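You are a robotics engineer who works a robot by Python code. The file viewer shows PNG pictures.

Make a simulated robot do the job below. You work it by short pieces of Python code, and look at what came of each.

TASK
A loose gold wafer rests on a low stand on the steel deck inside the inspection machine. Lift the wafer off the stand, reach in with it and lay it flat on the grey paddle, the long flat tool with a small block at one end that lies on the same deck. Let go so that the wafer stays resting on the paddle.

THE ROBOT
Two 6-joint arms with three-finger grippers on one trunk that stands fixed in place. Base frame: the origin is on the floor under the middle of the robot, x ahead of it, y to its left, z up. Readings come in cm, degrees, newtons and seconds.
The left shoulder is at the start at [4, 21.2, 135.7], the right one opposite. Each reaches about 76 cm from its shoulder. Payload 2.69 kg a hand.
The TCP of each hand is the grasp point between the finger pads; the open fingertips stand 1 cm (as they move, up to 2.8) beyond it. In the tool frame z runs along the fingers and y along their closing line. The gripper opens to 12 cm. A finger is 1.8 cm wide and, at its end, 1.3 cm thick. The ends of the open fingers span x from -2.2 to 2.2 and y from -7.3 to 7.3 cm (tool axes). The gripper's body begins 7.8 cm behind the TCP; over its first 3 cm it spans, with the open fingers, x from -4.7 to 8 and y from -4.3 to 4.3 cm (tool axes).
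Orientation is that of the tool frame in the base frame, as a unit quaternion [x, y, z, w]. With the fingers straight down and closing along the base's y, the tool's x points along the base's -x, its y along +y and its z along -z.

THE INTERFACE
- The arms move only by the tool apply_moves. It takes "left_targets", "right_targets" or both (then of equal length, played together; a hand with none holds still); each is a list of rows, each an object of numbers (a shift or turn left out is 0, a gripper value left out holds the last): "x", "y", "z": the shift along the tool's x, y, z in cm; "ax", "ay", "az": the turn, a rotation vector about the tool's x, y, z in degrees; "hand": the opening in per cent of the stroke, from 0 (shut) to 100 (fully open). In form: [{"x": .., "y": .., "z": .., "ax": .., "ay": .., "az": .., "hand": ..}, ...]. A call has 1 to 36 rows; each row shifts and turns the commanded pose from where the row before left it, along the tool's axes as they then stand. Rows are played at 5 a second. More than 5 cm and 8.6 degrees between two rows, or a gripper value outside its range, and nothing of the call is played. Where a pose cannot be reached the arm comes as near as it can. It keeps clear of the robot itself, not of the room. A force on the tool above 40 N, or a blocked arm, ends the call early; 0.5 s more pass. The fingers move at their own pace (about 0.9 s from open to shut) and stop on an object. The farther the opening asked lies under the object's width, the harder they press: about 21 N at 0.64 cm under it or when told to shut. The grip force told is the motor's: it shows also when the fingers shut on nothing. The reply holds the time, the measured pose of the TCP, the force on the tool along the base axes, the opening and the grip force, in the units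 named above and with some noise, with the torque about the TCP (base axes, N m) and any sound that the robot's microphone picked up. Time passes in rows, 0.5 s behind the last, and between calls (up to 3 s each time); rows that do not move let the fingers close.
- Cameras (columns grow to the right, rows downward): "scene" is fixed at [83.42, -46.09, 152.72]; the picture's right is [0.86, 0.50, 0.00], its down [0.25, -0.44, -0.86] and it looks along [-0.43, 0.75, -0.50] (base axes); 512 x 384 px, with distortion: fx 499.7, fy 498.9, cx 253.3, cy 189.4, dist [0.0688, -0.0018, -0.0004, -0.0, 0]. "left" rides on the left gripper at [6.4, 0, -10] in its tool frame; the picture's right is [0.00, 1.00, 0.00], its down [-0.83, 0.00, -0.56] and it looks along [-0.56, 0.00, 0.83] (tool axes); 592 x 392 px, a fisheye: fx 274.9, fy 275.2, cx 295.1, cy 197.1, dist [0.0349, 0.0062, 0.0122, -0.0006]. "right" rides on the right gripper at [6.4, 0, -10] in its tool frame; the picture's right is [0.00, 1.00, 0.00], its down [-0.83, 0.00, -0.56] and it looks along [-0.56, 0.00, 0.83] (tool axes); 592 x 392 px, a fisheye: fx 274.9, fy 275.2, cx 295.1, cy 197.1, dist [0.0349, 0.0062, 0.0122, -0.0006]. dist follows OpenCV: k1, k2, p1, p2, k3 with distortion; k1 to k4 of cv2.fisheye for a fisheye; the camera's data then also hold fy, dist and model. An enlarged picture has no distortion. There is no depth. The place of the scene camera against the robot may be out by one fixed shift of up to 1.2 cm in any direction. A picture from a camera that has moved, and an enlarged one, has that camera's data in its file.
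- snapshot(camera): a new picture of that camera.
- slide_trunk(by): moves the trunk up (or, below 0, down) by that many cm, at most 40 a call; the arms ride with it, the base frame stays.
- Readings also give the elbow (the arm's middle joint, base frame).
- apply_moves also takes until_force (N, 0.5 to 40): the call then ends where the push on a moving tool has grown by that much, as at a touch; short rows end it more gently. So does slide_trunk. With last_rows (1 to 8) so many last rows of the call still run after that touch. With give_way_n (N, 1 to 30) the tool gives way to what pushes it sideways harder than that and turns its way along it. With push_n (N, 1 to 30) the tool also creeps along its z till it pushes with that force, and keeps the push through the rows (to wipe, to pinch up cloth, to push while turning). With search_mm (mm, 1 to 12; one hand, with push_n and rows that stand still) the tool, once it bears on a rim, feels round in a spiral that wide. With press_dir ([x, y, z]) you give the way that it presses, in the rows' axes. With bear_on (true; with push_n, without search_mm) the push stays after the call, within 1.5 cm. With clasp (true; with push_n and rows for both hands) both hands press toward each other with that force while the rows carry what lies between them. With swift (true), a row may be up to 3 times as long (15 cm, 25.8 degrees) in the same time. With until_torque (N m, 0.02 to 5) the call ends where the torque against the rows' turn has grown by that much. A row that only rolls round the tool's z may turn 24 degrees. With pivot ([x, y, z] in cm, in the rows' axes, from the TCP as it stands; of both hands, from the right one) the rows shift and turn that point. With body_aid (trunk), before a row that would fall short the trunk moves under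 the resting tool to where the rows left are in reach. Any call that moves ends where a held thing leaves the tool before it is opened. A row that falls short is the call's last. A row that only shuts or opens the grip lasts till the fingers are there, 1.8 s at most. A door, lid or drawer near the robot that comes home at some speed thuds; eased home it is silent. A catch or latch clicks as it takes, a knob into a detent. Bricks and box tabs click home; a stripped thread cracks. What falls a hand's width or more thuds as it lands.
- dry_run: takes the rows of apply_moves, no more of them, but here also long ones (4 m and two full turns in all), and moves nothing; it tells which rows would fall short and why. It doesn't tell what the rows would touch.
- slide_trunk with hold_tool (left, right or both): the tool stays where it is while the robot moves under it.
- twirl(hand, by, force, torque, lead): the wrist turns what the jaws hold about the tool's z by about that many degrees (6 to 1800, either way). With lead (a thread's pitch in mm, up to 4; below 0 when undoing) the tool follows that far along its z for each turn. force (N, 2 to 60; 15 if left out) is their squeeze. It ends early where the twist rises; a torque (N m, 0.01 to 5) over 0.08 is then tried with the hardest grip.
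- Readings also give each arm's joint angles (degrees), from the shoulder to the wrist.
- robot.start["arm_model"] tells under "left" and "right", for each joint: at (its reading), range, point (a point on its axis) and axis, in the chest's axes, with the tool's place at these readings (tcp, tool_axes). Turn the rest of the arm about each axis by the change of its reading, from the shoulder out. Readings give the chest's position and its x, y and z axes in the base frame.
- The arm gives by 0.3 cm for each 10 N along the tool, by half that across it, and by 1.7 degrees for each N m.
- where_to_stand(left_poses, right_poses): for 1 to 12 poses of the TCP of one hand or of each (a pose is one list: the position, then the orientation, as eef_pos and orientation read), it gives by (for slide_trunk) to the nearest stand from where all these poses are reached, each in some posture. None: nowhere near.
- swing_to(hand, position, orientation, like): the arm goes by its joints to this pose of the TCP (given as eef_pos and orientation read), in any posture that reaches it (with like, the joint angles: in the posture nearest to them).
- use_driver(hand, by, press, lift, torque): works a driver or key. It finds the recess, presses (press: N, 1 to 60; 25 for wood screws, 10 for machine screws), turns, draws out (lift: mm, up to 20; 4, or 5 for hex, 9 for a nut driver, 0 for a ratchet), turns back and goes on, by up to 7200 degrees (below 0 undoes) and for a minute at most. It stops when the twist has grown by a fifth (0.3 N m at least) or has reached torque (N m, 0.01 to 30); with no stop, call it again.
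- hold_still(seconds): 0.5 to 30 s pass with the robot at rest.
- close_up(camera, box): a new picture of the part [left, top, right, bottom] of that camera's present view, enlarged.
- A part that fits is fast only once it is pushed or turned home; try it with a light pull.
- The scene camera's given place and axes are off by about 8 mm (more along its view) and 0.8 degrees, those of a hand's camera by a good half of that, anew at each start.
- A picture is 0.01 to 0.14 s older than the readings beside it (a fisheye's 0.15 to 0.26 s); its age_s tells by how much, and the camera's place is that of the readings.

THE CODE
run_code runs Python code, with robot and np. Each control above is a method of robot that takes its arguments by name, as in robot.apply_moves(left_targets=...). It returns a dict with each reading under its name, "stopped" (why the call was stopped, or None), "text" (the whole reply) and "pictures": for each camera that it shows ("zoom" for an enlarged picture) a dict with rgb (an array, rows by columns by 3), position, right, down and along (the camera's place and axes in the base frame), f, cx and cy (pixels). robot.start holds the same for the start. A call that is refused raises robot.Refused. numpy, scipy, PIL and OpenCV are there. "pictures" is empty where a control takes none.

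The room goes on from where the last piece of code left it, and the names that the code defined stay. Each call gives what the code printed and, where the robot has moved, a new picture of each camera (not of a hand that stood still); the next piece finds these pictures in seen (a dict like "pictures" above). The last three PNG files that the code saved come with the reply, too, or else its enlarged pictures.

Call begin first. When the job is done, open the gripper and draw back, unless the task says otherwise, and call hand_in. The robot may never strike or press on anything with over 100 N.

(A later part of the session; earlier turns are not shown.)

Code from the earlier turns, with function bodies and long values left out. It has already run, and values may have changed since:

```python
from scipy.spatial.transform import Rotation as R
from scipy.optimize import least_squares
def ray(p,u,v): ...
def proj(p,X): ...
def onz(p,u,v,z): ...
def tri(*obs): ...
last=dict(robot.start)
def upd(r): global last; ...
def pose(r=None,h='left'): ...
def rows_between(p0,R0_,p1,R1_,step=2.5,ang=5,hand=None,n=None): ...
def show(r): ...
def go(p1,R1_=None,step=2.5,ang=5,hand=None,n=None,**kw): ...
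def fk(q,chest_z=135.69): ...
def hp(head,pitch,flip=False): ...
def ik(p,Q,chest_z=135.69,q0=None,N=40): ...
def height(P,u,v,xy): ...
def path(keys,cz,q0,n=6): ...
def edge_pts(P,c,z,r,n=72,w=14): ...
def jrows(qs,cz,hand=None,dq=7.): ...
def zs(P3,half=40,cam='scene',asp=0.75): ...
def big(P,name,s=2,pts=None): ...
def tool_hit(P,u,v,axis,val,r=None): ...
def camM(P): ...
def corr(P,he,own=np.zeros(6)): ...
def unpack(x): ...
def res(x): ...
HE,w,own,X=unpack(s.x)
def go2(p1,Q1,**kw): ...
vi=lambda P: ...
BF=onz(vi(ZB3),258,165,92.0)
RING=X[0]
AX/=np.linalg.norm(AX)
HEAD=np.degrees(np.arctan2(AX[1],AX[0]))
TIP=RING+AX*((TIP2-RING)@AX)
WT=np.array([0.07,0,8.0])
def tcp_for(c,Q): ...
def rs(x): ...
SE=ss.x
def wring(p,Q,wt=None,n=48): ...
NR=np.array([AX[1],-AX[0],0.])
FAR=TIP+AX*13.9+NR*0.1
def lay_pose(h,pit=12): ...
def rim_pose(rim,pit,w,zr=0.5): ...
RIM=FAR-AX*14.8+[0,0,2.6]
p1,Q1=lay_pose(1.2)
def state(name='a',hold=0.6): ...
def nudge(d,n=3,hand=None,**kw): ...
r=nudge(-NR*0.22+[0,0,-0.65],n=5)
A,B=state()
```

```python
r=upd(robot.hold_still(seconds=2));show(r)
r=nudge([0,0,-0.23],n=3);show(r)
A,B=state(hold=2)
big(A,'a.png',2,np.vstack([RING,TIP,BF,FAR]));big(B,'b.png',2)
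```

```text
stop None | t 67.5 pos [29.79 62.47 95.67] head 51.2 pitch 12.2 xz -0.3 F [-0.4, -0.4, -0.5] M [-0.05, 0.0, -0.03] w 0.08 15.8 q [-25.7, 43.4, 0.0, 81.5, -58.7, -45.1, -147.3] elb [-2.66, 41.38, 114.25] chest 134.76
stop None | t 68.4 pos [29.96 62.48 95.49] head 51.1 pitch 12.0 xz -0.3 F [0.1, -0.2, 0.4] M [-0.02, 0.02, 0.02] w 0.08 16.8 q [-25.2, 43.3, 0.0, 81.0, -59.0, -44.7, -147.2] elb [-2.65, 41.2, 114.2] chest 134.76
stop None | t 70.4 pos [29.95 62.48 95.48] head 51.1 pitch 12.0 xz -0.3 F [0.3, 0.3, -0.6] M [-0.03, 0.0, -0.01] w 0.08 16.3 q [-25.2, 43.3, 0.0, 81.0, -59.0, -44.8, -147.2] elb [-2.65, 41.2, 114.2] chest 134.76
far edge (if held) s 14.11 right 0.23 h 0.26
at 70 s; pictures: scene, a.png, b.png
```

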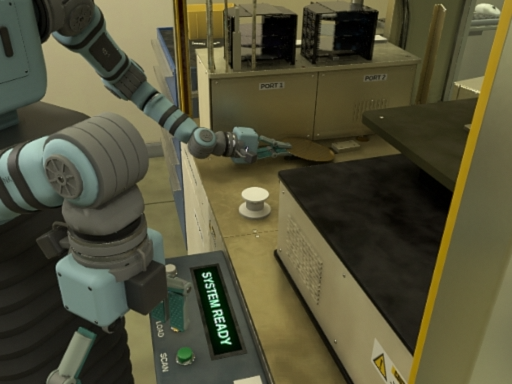

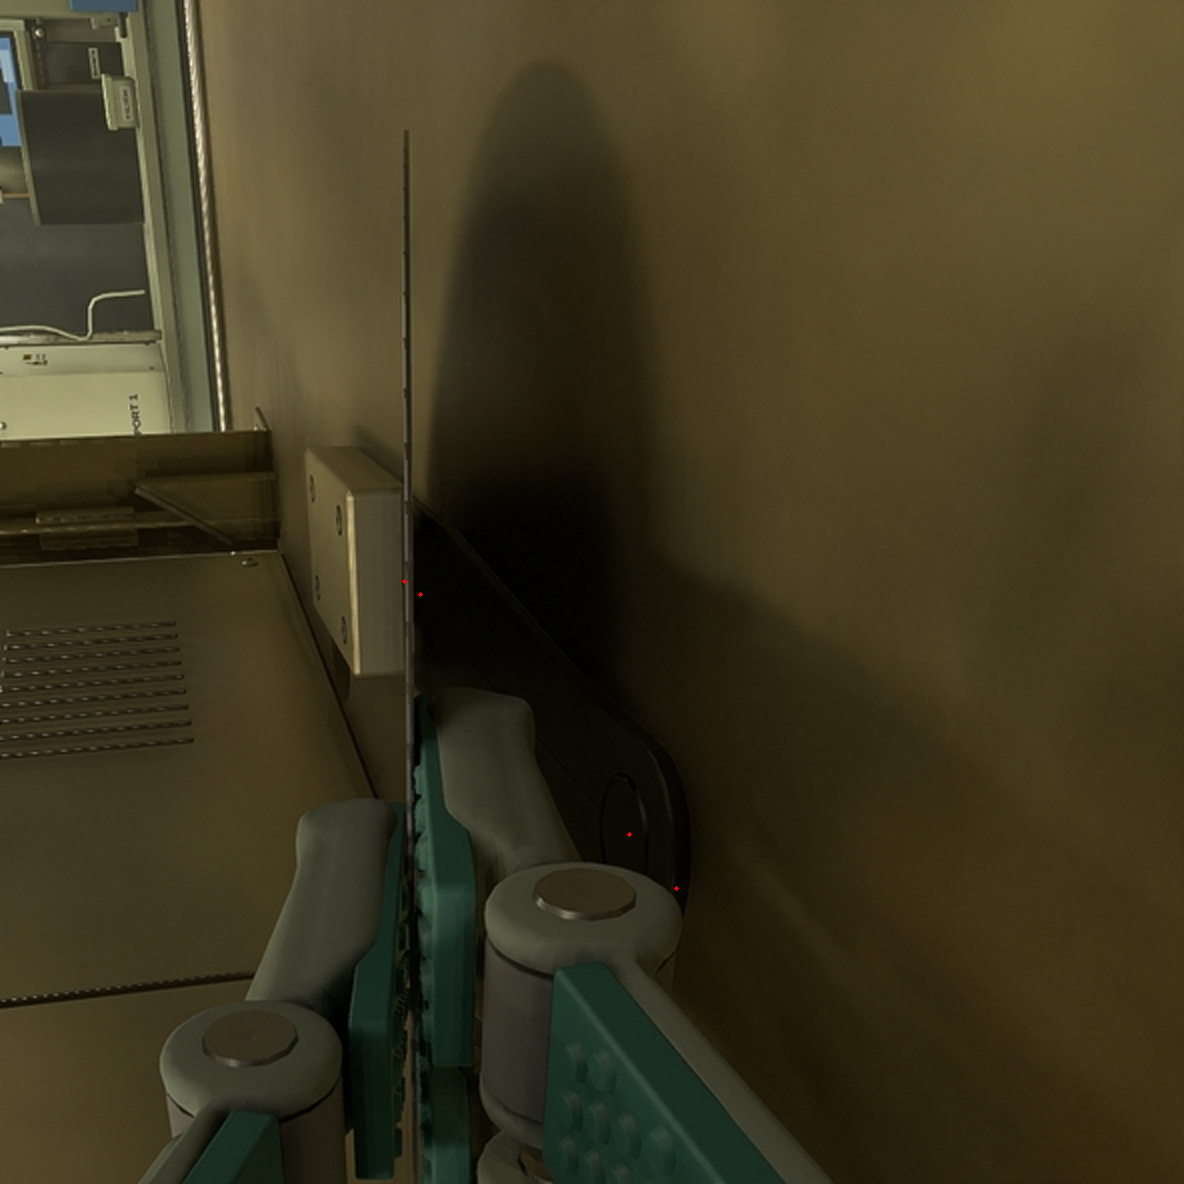

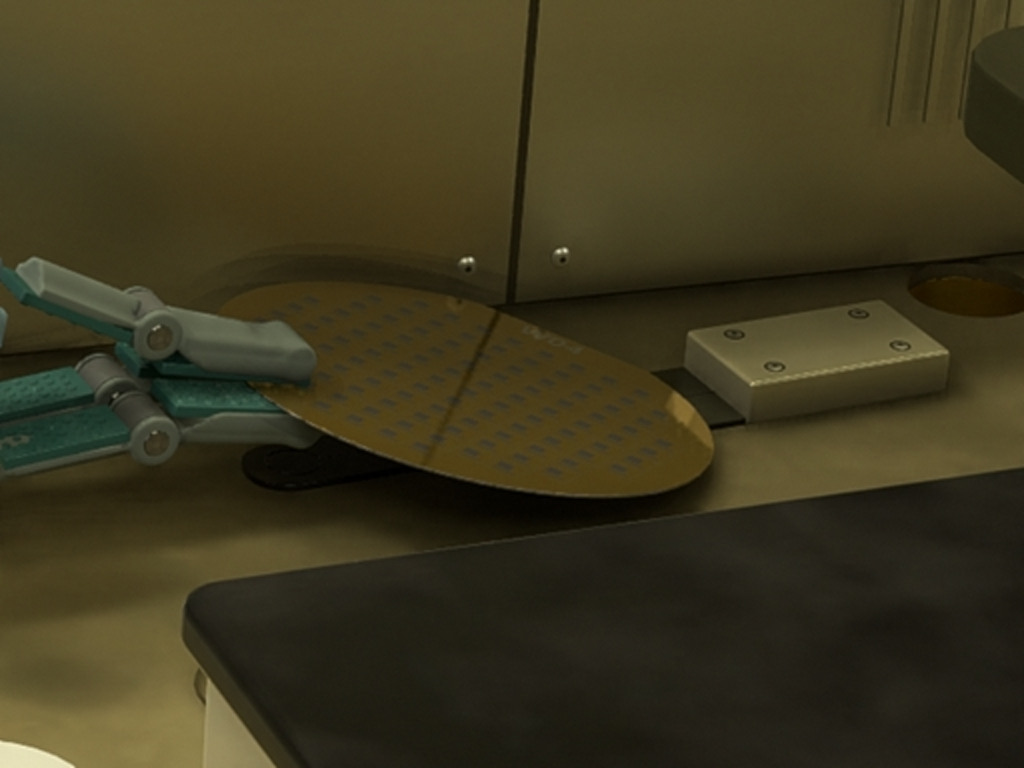

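```python
r=nudge(-NR*0.12-AX*0.1+[0,0,-0.22],n=3);show(r)
A,B=state(hold=1.5)
big(A,'a.png',2,np.vstack([RING,TIP,BF,FAR]))
```

```text
stop None | t 71.2 pos [29.65 62.49 95.22] head 51.1 pitch 12.0 xz -0.3 F [-0.4, -0.8, 0.2] M [0.06, -0.02, -0.02] w 0.08 16.5 q [-25.0, 42.7, 0.0, 80.2, -60.4, -44.5, -146.3] elb [-2.86, 40.73, 114.05] chest 134.76
stop None | t 72.7 pos [29.64 62.49 95.23] head 51.2 pitch 12.0 xz -0.4 F [0.4, 0.2, 0.8] M [0.05, -0.02, 0.0] w 0.08 16.5 q [-25.0, 42.7, 0.0, 80.2, -60.2, -44.5, -146.4] elb [-2.86, 40.73, 114.05] chest 134.76
far edge (if held) s 13.92 right -0.04 h 0.00
at 73 s; pictures: scene, a.png
```

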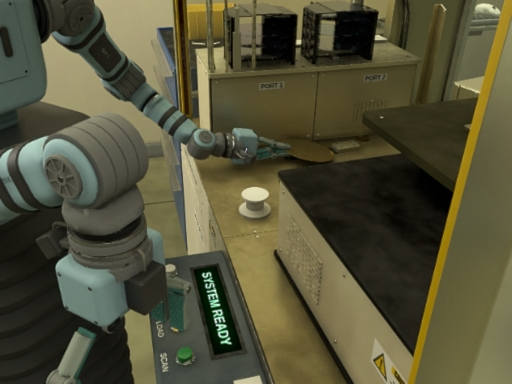

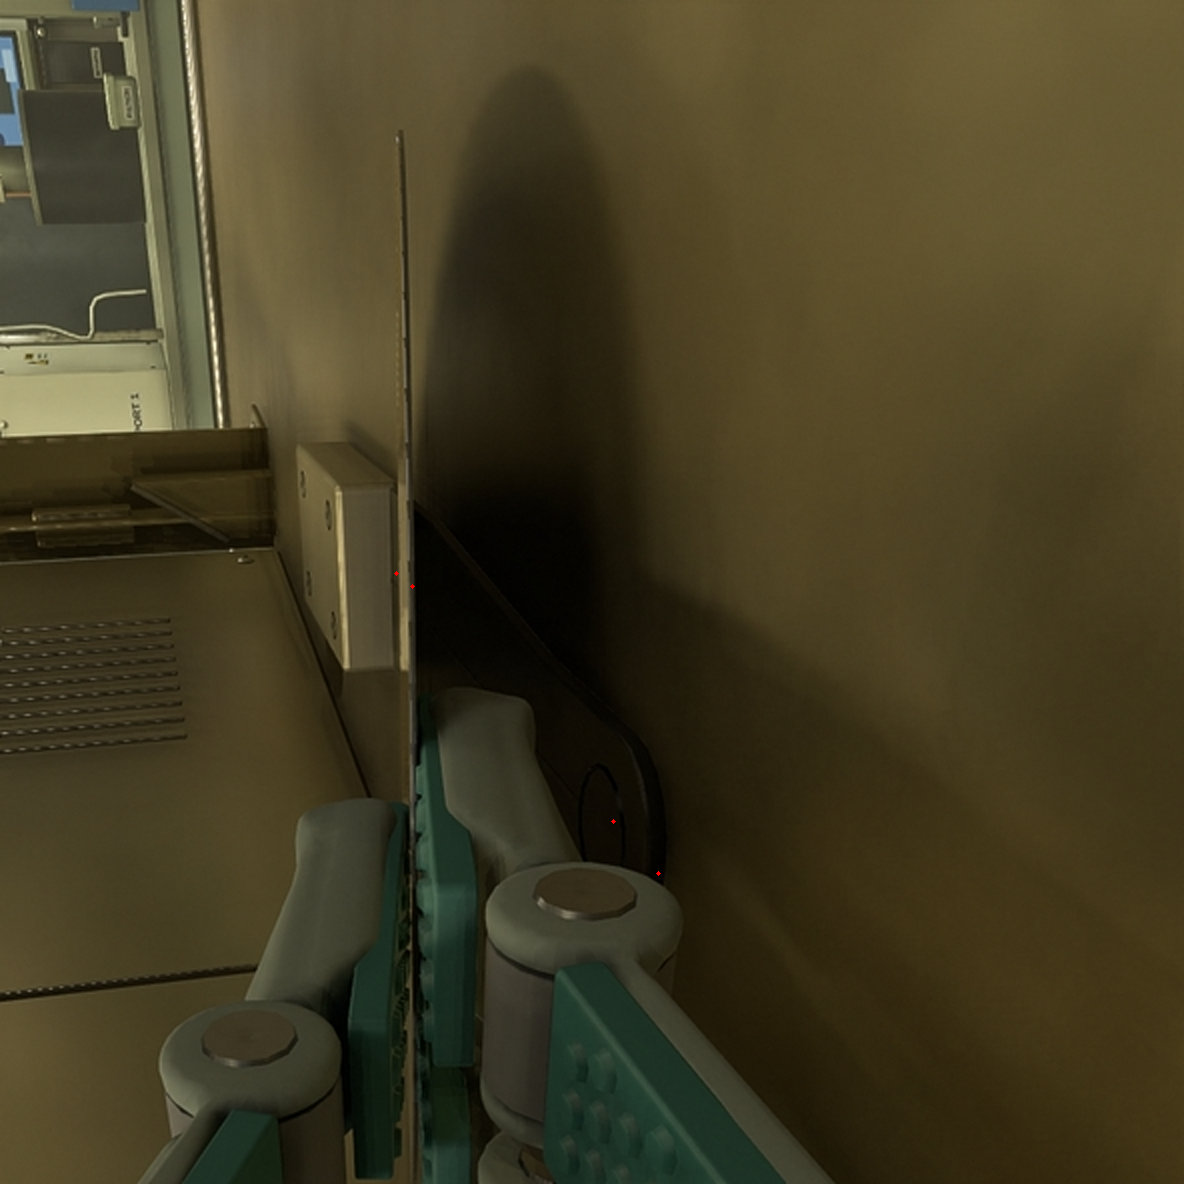

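```python
r=upd(robot.apply_moves(left_targets=[{'hand':3},{'hand':3},{'hand':6},{'hand':6},{'hand':9},{'hand':9},{'hand':12.5},{}]));show(r)
A,B=state(hold=1.0)
big(A,'a.png',2);big(B,'b.png',2)
```

```text
stop None | t 74.9 pos [29.63 62.51 95.25] head 51.2 pitch 12.0 xz -0.4 F [0.1, -0.4, -0.5] M [0.0, -0.01, -0.02] w 1.53 0.1 q [-25.1, 42.8, 0.0, 80.3, -60.0, -44.5, -146.5] elb [-2.52, 40.83, 114.27] chest 134.76
stop None | t 75.9 pos [29.63 62.51 95.25] head 51.2 pitch 12.0 xz -0.4 F [0.4, -0.2, -0.5] M [0.03, -0.01, 0.01] w 1.53 0.2 q [-25.1, 42.8, 0.0, 80.3, -60.0, -44.5, -146.5] elb [-2.52, 40.83, 114.27] chest 134.76
far edge (if held) s 13.93 right -0.06 h 0.02
at 76 s; pictures: scene, left, a.png, b.png
```

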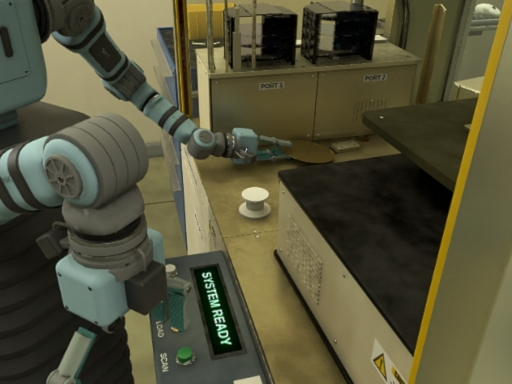

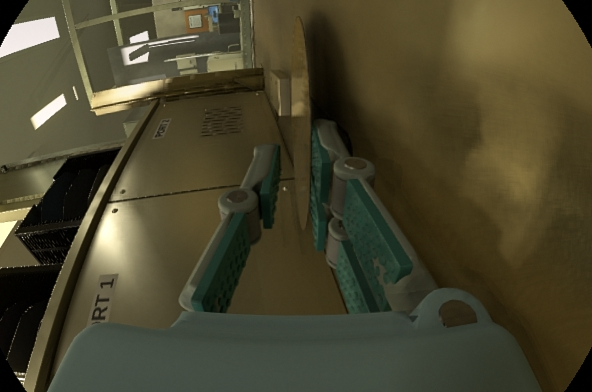

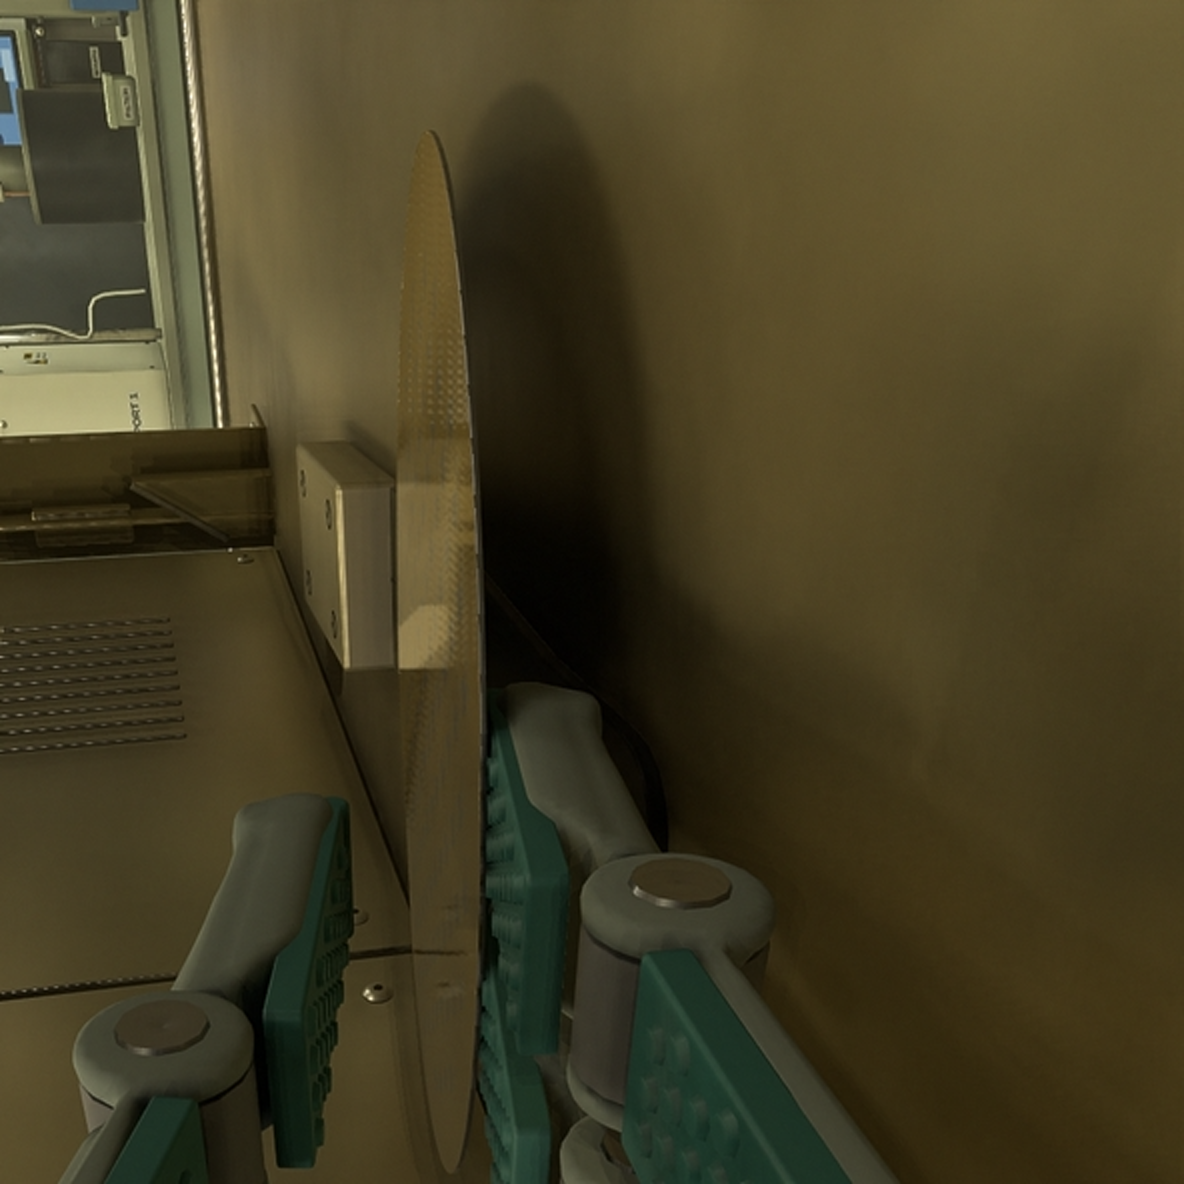

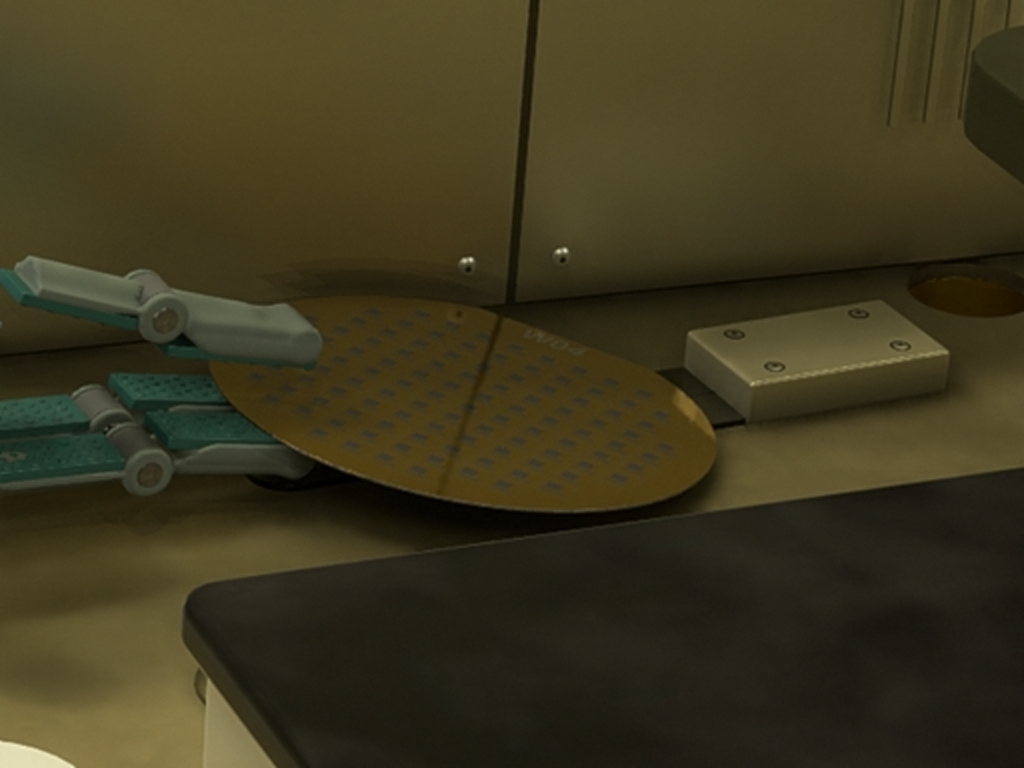

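```python
def fit_wafer(B,guess):
    # guess: centre xyz, tilt along, tilt across (deg); edge fit in the scene close-up
    pass
p,Q=pose();w0=1.53
rim=p+Q.apply([0,w0/2,0.6]);print('rim',rim,(rim-TIP)@AX)
rows=[];pp,QQ=p,Q;N=16
for i in range(1,N+1):
    s=i/N;Qi=Q*R.from_euler('x',-24*s,degrees=True)
    wi=w0+0.42*min(1,max(0,(i-4)/3))
    pi=rim+[0,0,0.42*s]-Qi.apply([0,wi/2,0.6])
    rr=rows_between(pp,QQ,pi,Qi,n=1)
    if i==7: rr[0]['hand']=16
    rows+=rr;pp,QQ=pi,Qi
print('end',pp,QQ.apply([0,0,1]),'corner',pp+QQ.apply([0,wi/2+1.3,2.8]))
d=robot.dry_run(left_targets=rows)['text'];print(d)
if d.startswith('every') and QQ.apply([0,0,1])[2]<-0.5:
    r=upd(robot.apply_moves(left_targets=rows,until_force=4))
    A,B=state(hold=1.0)
    big(B,'b.png',2);big(A,'a.png',2)
```

```text
rim [29.89 62.85 94.38] -0.8027519122227702
end [29.96 62.91 95.94] [ 0.5   0.63 -0.59] corner [30.52 63.65 92.45]
every row is in reach
stop None | t 80.6 pos [29.95 62.81 95.93] head 51.2 pitch 35.8 xz -0.1 F [-0.1, 0.2, -0.7] M [0.02, 0.03, 0.05] w 1.93 0.3 q [-34.1, 64.3, 0.0, 93.4, -7.8, -44.9, -167.6] elb [-0.53, 47.8, 122.7] chest 134.76
far edge (if held) s 11.78 right -0.00 h -5.13
at 81 s; pictures: scene, left, b.png, a.png
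```

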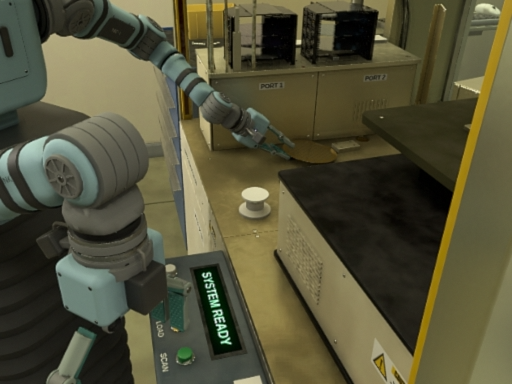

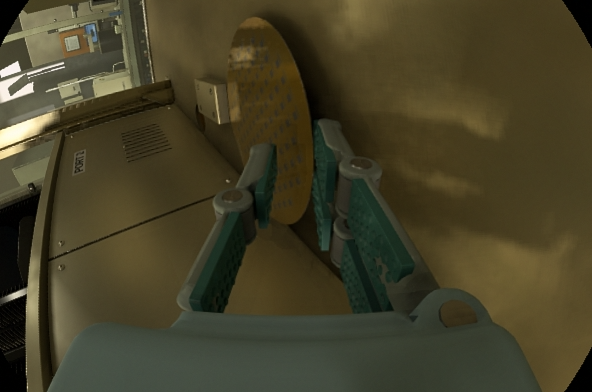

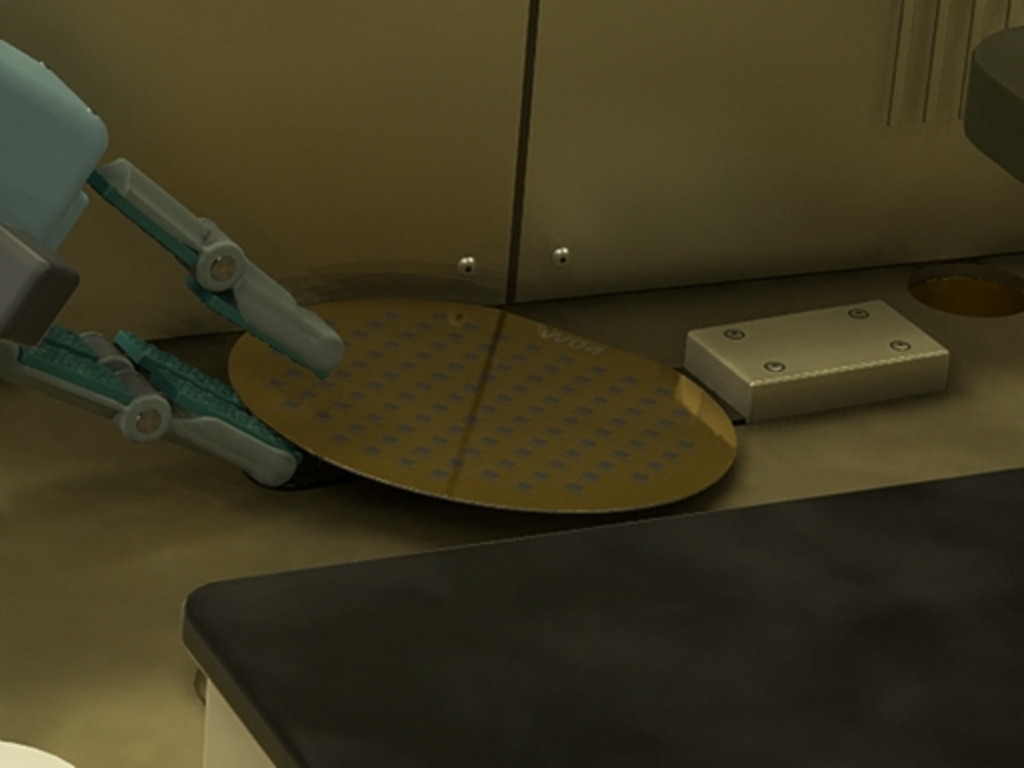

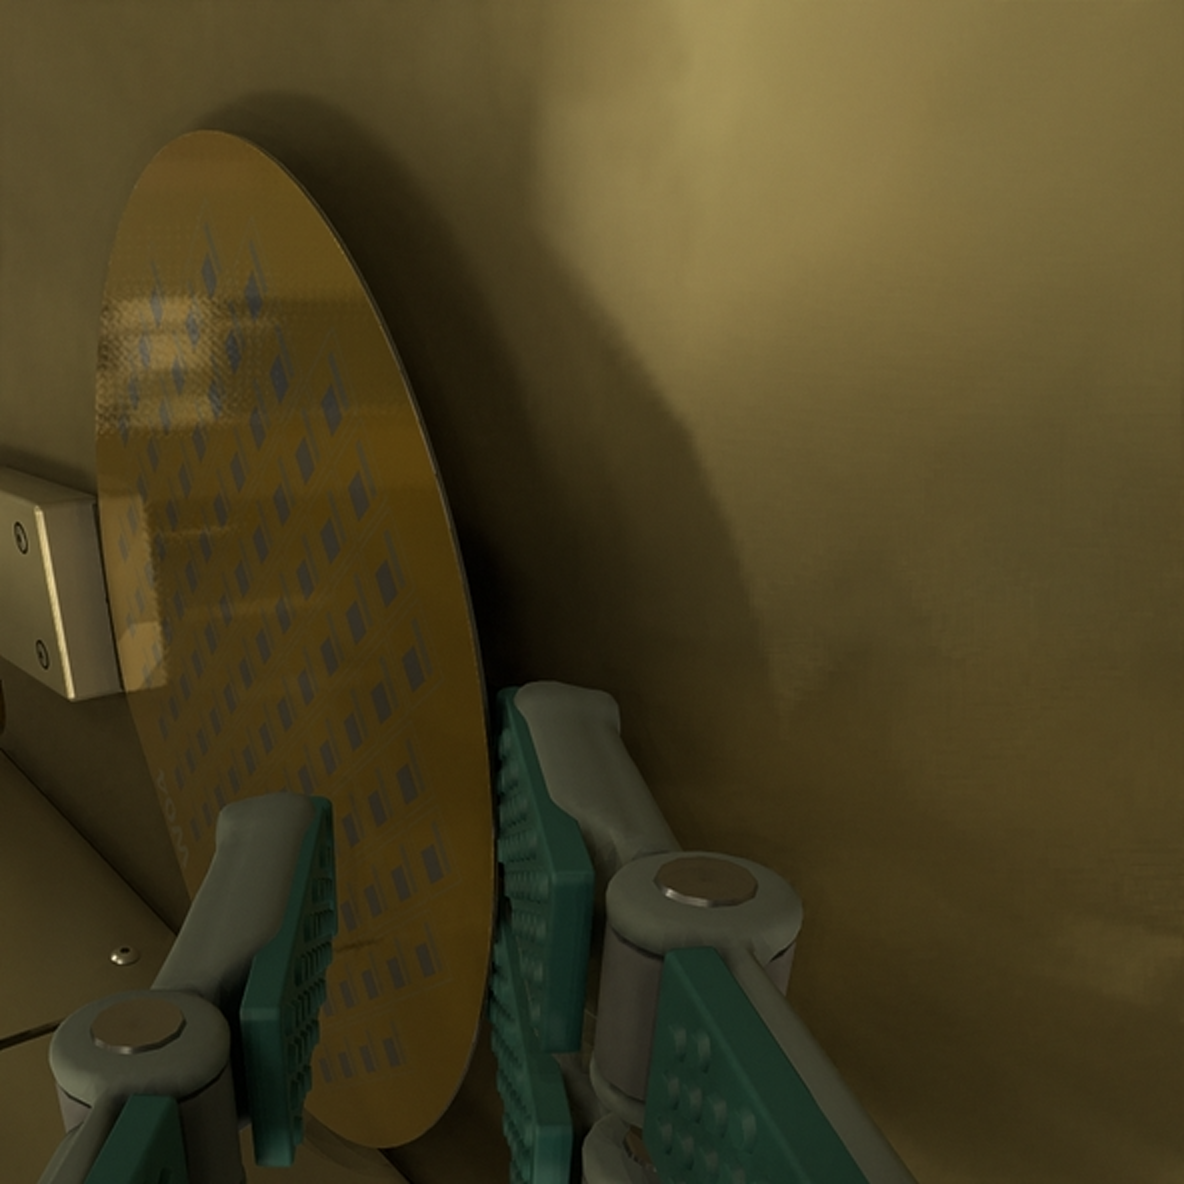

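```python
LFT=-NR
def wmodel(x,n=720):
    c=TIP+AX*x[0]+NR*x[1]+[0,0,x[2]]
    e1_=AX*np.cos(np.radians(x[3]))+np.array([0,0,-np.sin(np.radians(x[3]))]);e2_=NR+np.array([0,0,-np.tan(np.radians(x[4]))]);e2_-=e1_*(e2_@e1_);e2_/=np.linalg.norm(e2_)
    a=np.linspace(0,2*np.pi,n,endpoint=False)
    return c+7.5*(np.cos(a)[:,None]*e1_+np.sin(a)[:,None]*e2_)
def wfit(obs,x0):
    def f(x):
        o=[]
        for P,pts in obs:
            uv=proj(P,wmodel(x,360));t=np.roll(uv,-1,0)-np.roll(uv,1,0);nn=np.stack([t[:,1],-t[:,0]],1);nn/=np.linalg.norm(nn,axis=1)[:,None]
            for q in np.array(pts,float):
                k=np.argmin(np.linalg.norm(uv-q,axis=1));o.append((q-uv[k])@nn[k])
        return np.array(o)
    s=least_squares(f,x0,diff_step=1e-4,x_scale=[1,1,1,5,5]);print('s,right,h,tilt,roll',s.x,'rms',np.sqrt(np.mean(s.fun**2)));return s.x
pa_=np.array([(205,130),(135,185),(97,400),(108,600),(140,740),(270,160),(345,250),(437,473),(487,690),(495,900),(465,1080),(385,1147)])/2
pb_=np.array([(228,368),(255,418),(330,466),(450,501),(560,513),(660,505),(720,475),(737,440),(715,395),(670,368),(500,309),(400,299)])/2
xw=wfit([(A,pa_),(B,pb_)],[7.2,0.1,1.2,8,0.1])
```

```text
s,right,h,tilt,roll [ 7.56 -0.09  0.96  6.23 -0.02] rms 1.7201297133107991
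at 81 s; pictures: none, as the robot has not moved
```

```python
r=nudge(-AX*0.45+[0,0,-0.15],n=5,until_force=3)
def state2(hold=0.8):
    r=upd(robot.hold_still(seconds=hold));show(r)
    p,Q=pose();w=r['left_grip_width'];c=p+Q.apply([0,w/2+1.3,2.8]);t=p+Q.apply([0,w/2,2.8])
    print('corner s %.2f z %.2f; pad tip s %.2f z %.2f'%((c-TIP)@AX,c[2],(t-TIP)@AX,t[2]))
    A=robot.close_up(camera='left',box=[180,0,420,240])['pictures']['zoom']
    B=robot.close_up(camera='scene',box=[258,108,368,190])['pictures']['zoom']
    return corr(A,HE),corr(B,SE)
A,B=state2()
big(B,'b.png',2,wmodel(xw,48));big(A,'a.png',2,wmodel(xw,48))
```

```text
stop None | t 82.7 pos [29.75 62.58 95.68] head 51.2 pitch 35.8 xz -0.1 F [0.0, 0.4, -0.8] M [0.04, -0.03, -0.05] w 1.93 0.1 q [-34.5, 64.1, 0.0, 93.9, -8.3, -45.3, -167.2] elb [-0.79, 47.62, 122.94] chest 134.76
corner s -0.15 z 92.21; pad tip s 0.61 z 93.26
at 83 s; pictures: scene, b.png, a.png
```

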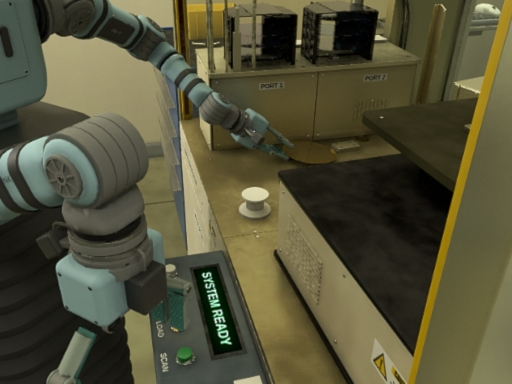

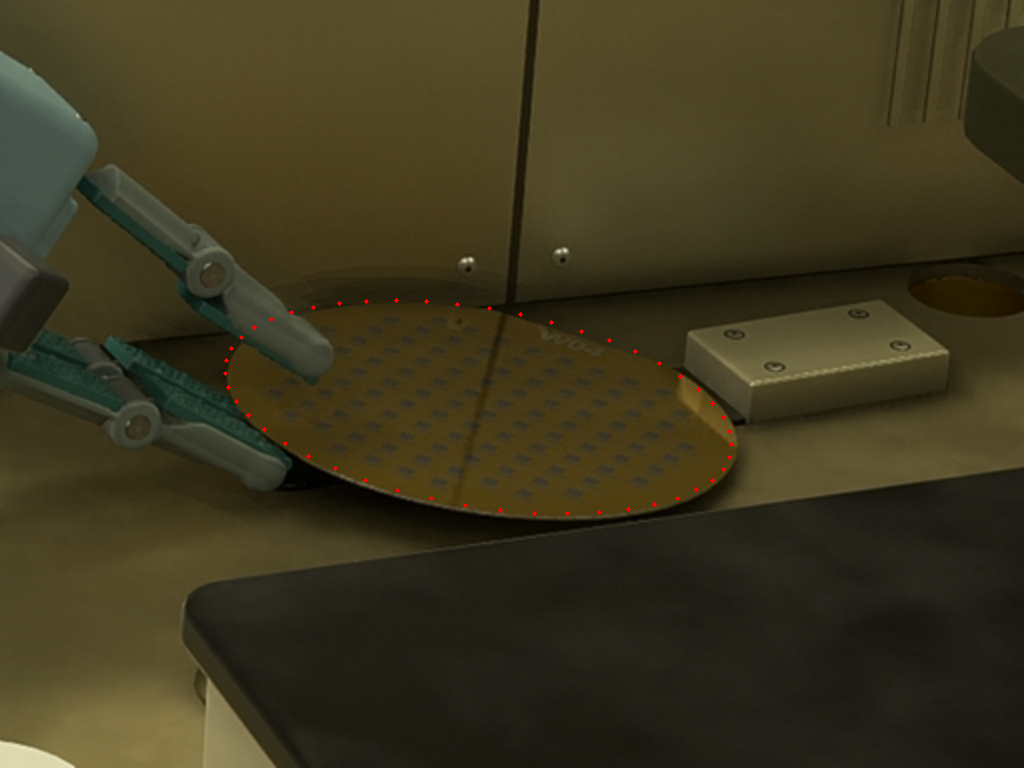

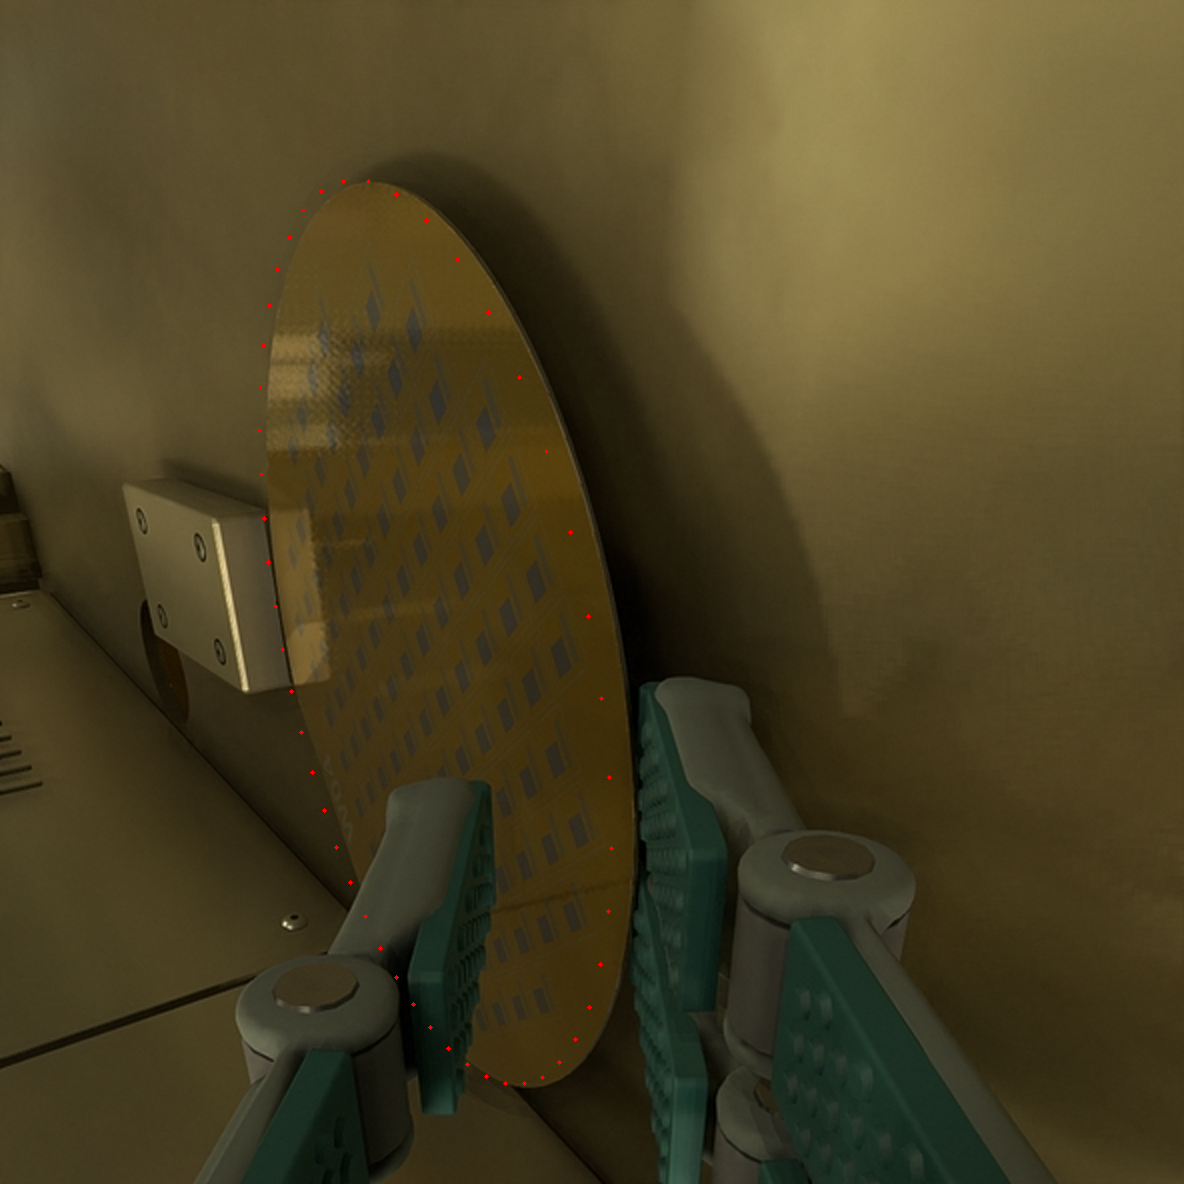

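```python
r=nudge(-AX*0.15+[0,0,-0.25],n=4,until_force=2);show(r)
A,B=state2()
big(B,'b.png',2)
```

```text
stop None | t 83.8 pos [29.61 62.47 95.56] head 51.2 pitch 35.8 xz -0.1 F [0.0, 0.1, 0.3] M [-0.02, -0.01, 0.0] w 1.93 0.2 q [-34.7, 63.7, 0.0, 93.9, -8.9, -45.2, -167.0] elb [-1.07, 47.3, 122.82] chest 134.76
stop None | t 84.6 pos [29.61 62.46 95.56] head 51.2 pitch 35.8 xz -0.1 F [-0.6, -0.7, -0.1] M [0.02, 0.0, -0.02] w 1.93 0.3 q [-34.7, 63.7, 0.0, 93.9, -8.8, -45.2, -167.0] elb [-1.07, 47.3, 122.82] chest 134.76
corner s -0.33 z 92.09; pad tip s 0.43 z 93.14
at 85 s; pictures: scene, b.png
```

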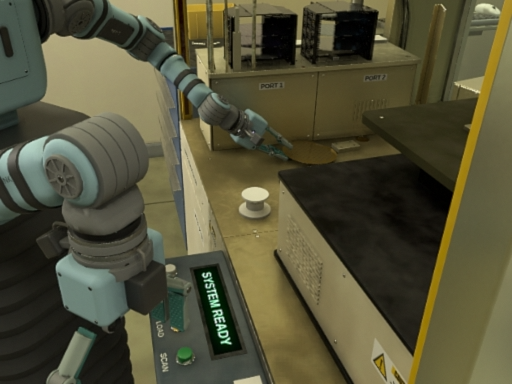

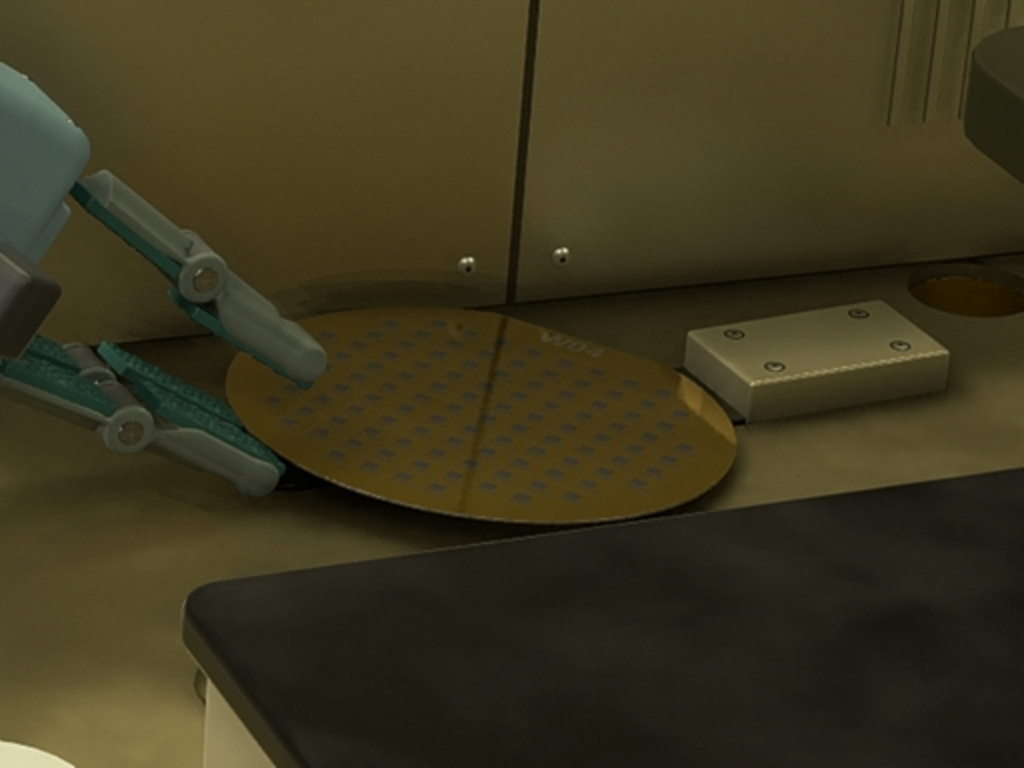

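```python
r=nudge(-AX*0.5+[0,0,-0.12],n=8,until_force=3);show(r)
r=nudge(-AX*0.9,n=8,until_force=3);show(r)
A,B=state2(1.5)
big(B,'b.png',2);big(A,'a.png',2)
```

```text
stop None | t 86.6 pos [29.34 62.1  95.54] head 51.2 pitch 35.8 xz -0.1 F [-0.6, 0.2, -0.5] M [-0.01, -0.01, 0.02] w 1.93 0.2 q [-35.3, 63.4, 0.0, 94.7, -9.6, -45.8, -166.5] elb [-1.3, 47.46, 122.43] chest 134.76
stop None | t 88.5 pos [28.81 61.53 95.23] head 51.2 pitch 35.8 xz -0.1 F [0.3, 0.3, 0.8] M [0.01, 0.01, -0.05] w 1.93 0.1 q [-36.8, 63.4, 0.0, 96.4, -10.8, -47.0, -164.9] elb [-1.63, 47.38, 122.33] chest 134.76
stop None | t 90.0 pos [28.81 61.53 95.23] head 51.2 pitch 35.8 xz -0.1 F [0.2, 0.3, 0.4] M [0.03, 0.0, -0.01] w 1.93 0.1 q [-36.8, 63.4, 0.0, 96.4, -10.8, -47.0, -164.9] elb [-1.63, 47.38, 122.33] chest 134.76
corner s -1.56 z 91.76; pad tip s -0.80 z 92.81
at 90 s; pictures: scene, left, b.png, a.png
```

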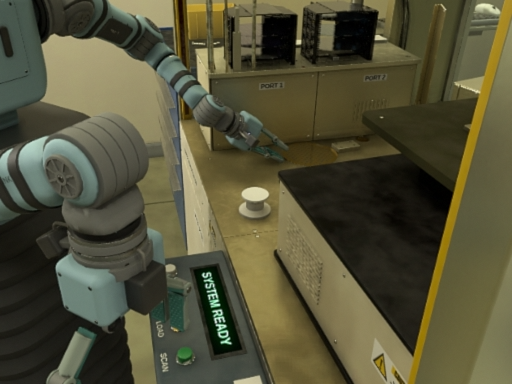

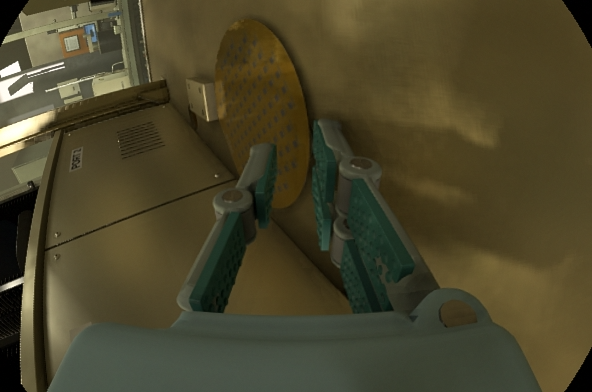

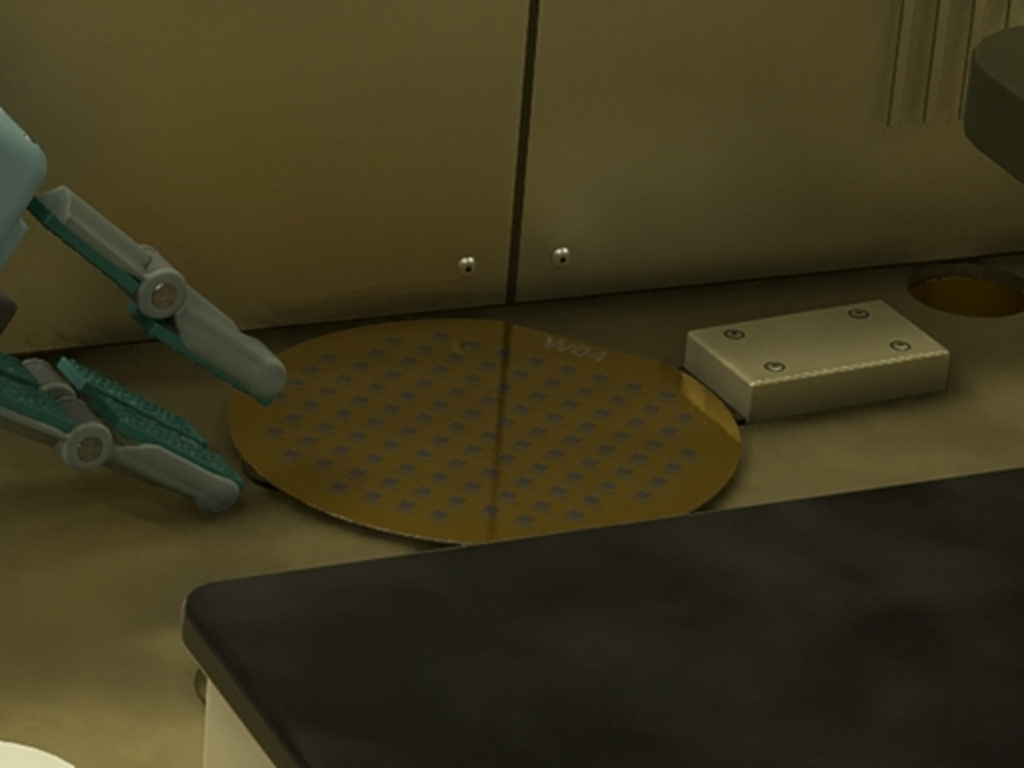

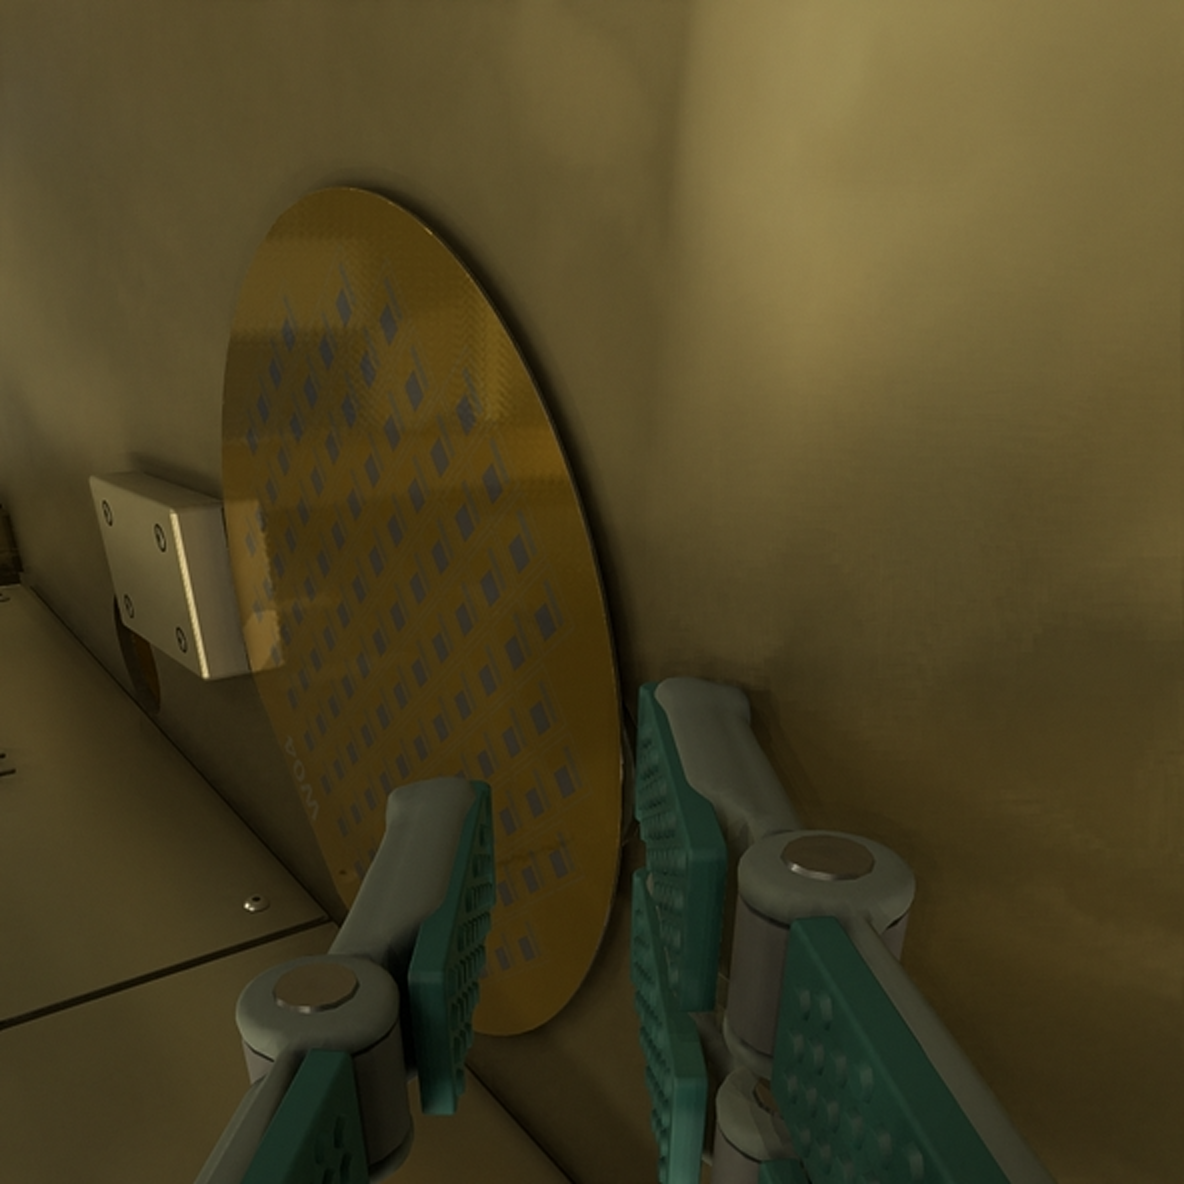

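```python
pa_=np.array([(345,187),(265,237),(225,370),(224,500),(250,675),(432,232),(520,350),(585,510),(620,700),(612,900),(570,1000),(515,1035)])/2
pb_=np.array([(230,424),(255,470),(330,514),(430,540),(720,492),(742,445),(720,400),(680,369),(500,321),(420,319),(300,345)])/2
xw=wfit([(A,pa_),(B,pb_)],[7.6,0.1,0.2,0.5,0.1])
p,Q=pose()
pa=p-AX*2+[0,0,1.5];Qa=hp(HEAD,28)
pb=np.array([28,55,101.]);Qb=hp(45,15)
pc=np.array([25,47,106.]);Qc=hp(35,10)
q=np.array(last['left_joint angles'])
for P_,Q_ in((pa,Qa),(pb,Qb),(pc,Qc)):
    q=ik(P_,Q_,134.76,q0=q)[0];print(q,fk(q,134.76)[2][[3,4,5]].ravel())
r=go(pa,Qa,step=0.5,ang=1.5,until_force=5)
```

```text
s,right,h,tilt,roll [ 7.73 -0.15  0.06 -0.7   0.1 ] rms 1.8934959557599627
[ -40.7    60.11    0.    101.63  -25.4   -53.89 -156.39] [ -3.45  46.6  121.9    2.27  47.62 116.2   15.4   44.78 107.08]
[ -44.4    53.7     0.    111.12  -47.19  -60.77 -153.69] [ -6.19  44.81 120.44  -0.31  44.67 114.82  12.94  39.95 106.7 ]
[ -59.65   53.74    0.    128.57  -62.86  -67.9  -152.38] [ -9.59  44.83 123.62  -4.37  42.72 117.75   7.22  34.56 109.83]
stop None | t 91.5 pos [27.47 59.76 96.9 ] head 51.4 pitch 28.1 xz -0.2 F [-0.2, -0.8, 0.1] M [-0.05, -0.01, 0.01] w 1.93 0.0 q [-41.7, 61.0, 0.0, 102.6, -25.1, -54.8, -155.8] elb [-3.36, 46.54, 122.29] chest 134.76
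at 92 s; pictures: scene, left
```

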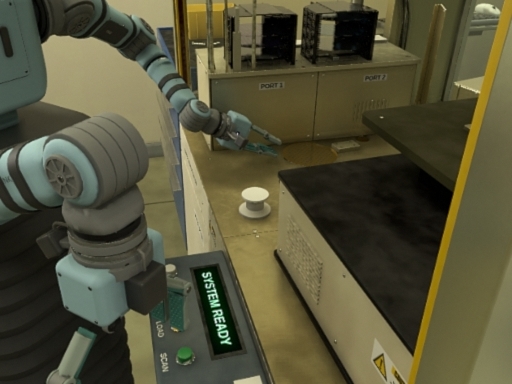

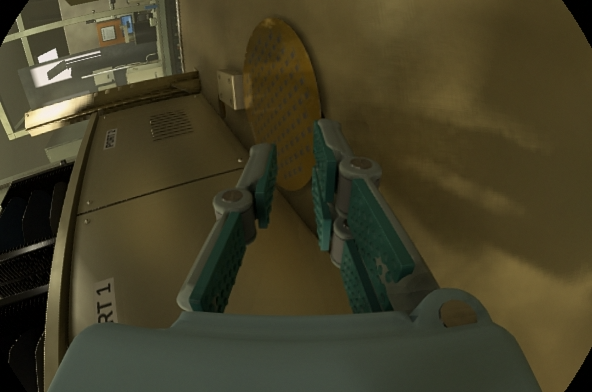

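```python
r=go(pb,Qb,step=1,ang=2.5)
r=upd(robot.hold_still(seconds=0.6))
A1=corr(robot.close_up(camera='left',box=[230,20,410,200])['pictures']['zoom'],HE)
r=go([25.5,46,106],hp(30,8),step=1.2,ang=2.5)
r=upd(robot.apply_moves(left_targets=[{'hand':60},{'hand':100},{},{},{}]))
r=upd(robot.hold_still(seconds=3));show(r)
A2=corr(robot.close_up(camera='left',box=[290,110,430,250])['pictures']['zoom'],HE)
B2=corr(robot.close_up(camera='scene',box=[275,122,365,182])['pictures']['zoom'],SE)
big(A1,'a1.png',2);big(A2,'a2.png',2,np.vstack([TIP,BF]));big(B2,'b2.png',2)
```

```text
stop None | t 93.4 pos [ 27.9   55.1  101.06] head 45.4 pitch 15.2 xz 0.1 F [-0.1, -0.6, 1.2] M [0.01, 0.03, 0.01] w 1.93 0.1 q [-44.5, 53.7, 0.0, 111.3, -46.9, -61.2, -153.7] elb [-6.4, 44.69, 120.4] chest 134.76
stop None | t 96.1 pos [ 25.72  45.88 105.84] head 30.0 pitch 7.8 xz 0.2 F [0.2, 0.6, 0.0] M [-0.03, -0.03, 0.0] w 1.93 0.1 q [-59.2, 51.8, 0.0, 126.1, -69.6, -62.4, -149.4] elb [-10.38, 44.23, 123.14] chest 134.8
stop None | t 101.1 pos [ 25.96  45.95 105.97] head 30.0 pitch 7.8 xz 0.2 F [0.6, 0.2, 0.0] M [-0.01, -0.01, -0.02] w 11.97 0.1 q [-59.3, 52.1, 0.0, 126.1, -69.5, -62.6, -149.2] elb [-9.92, 44.29, 123.01] chest 134.8
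at 101 s; pictures: scene, left, a1.png, a2.png, b2.png
```

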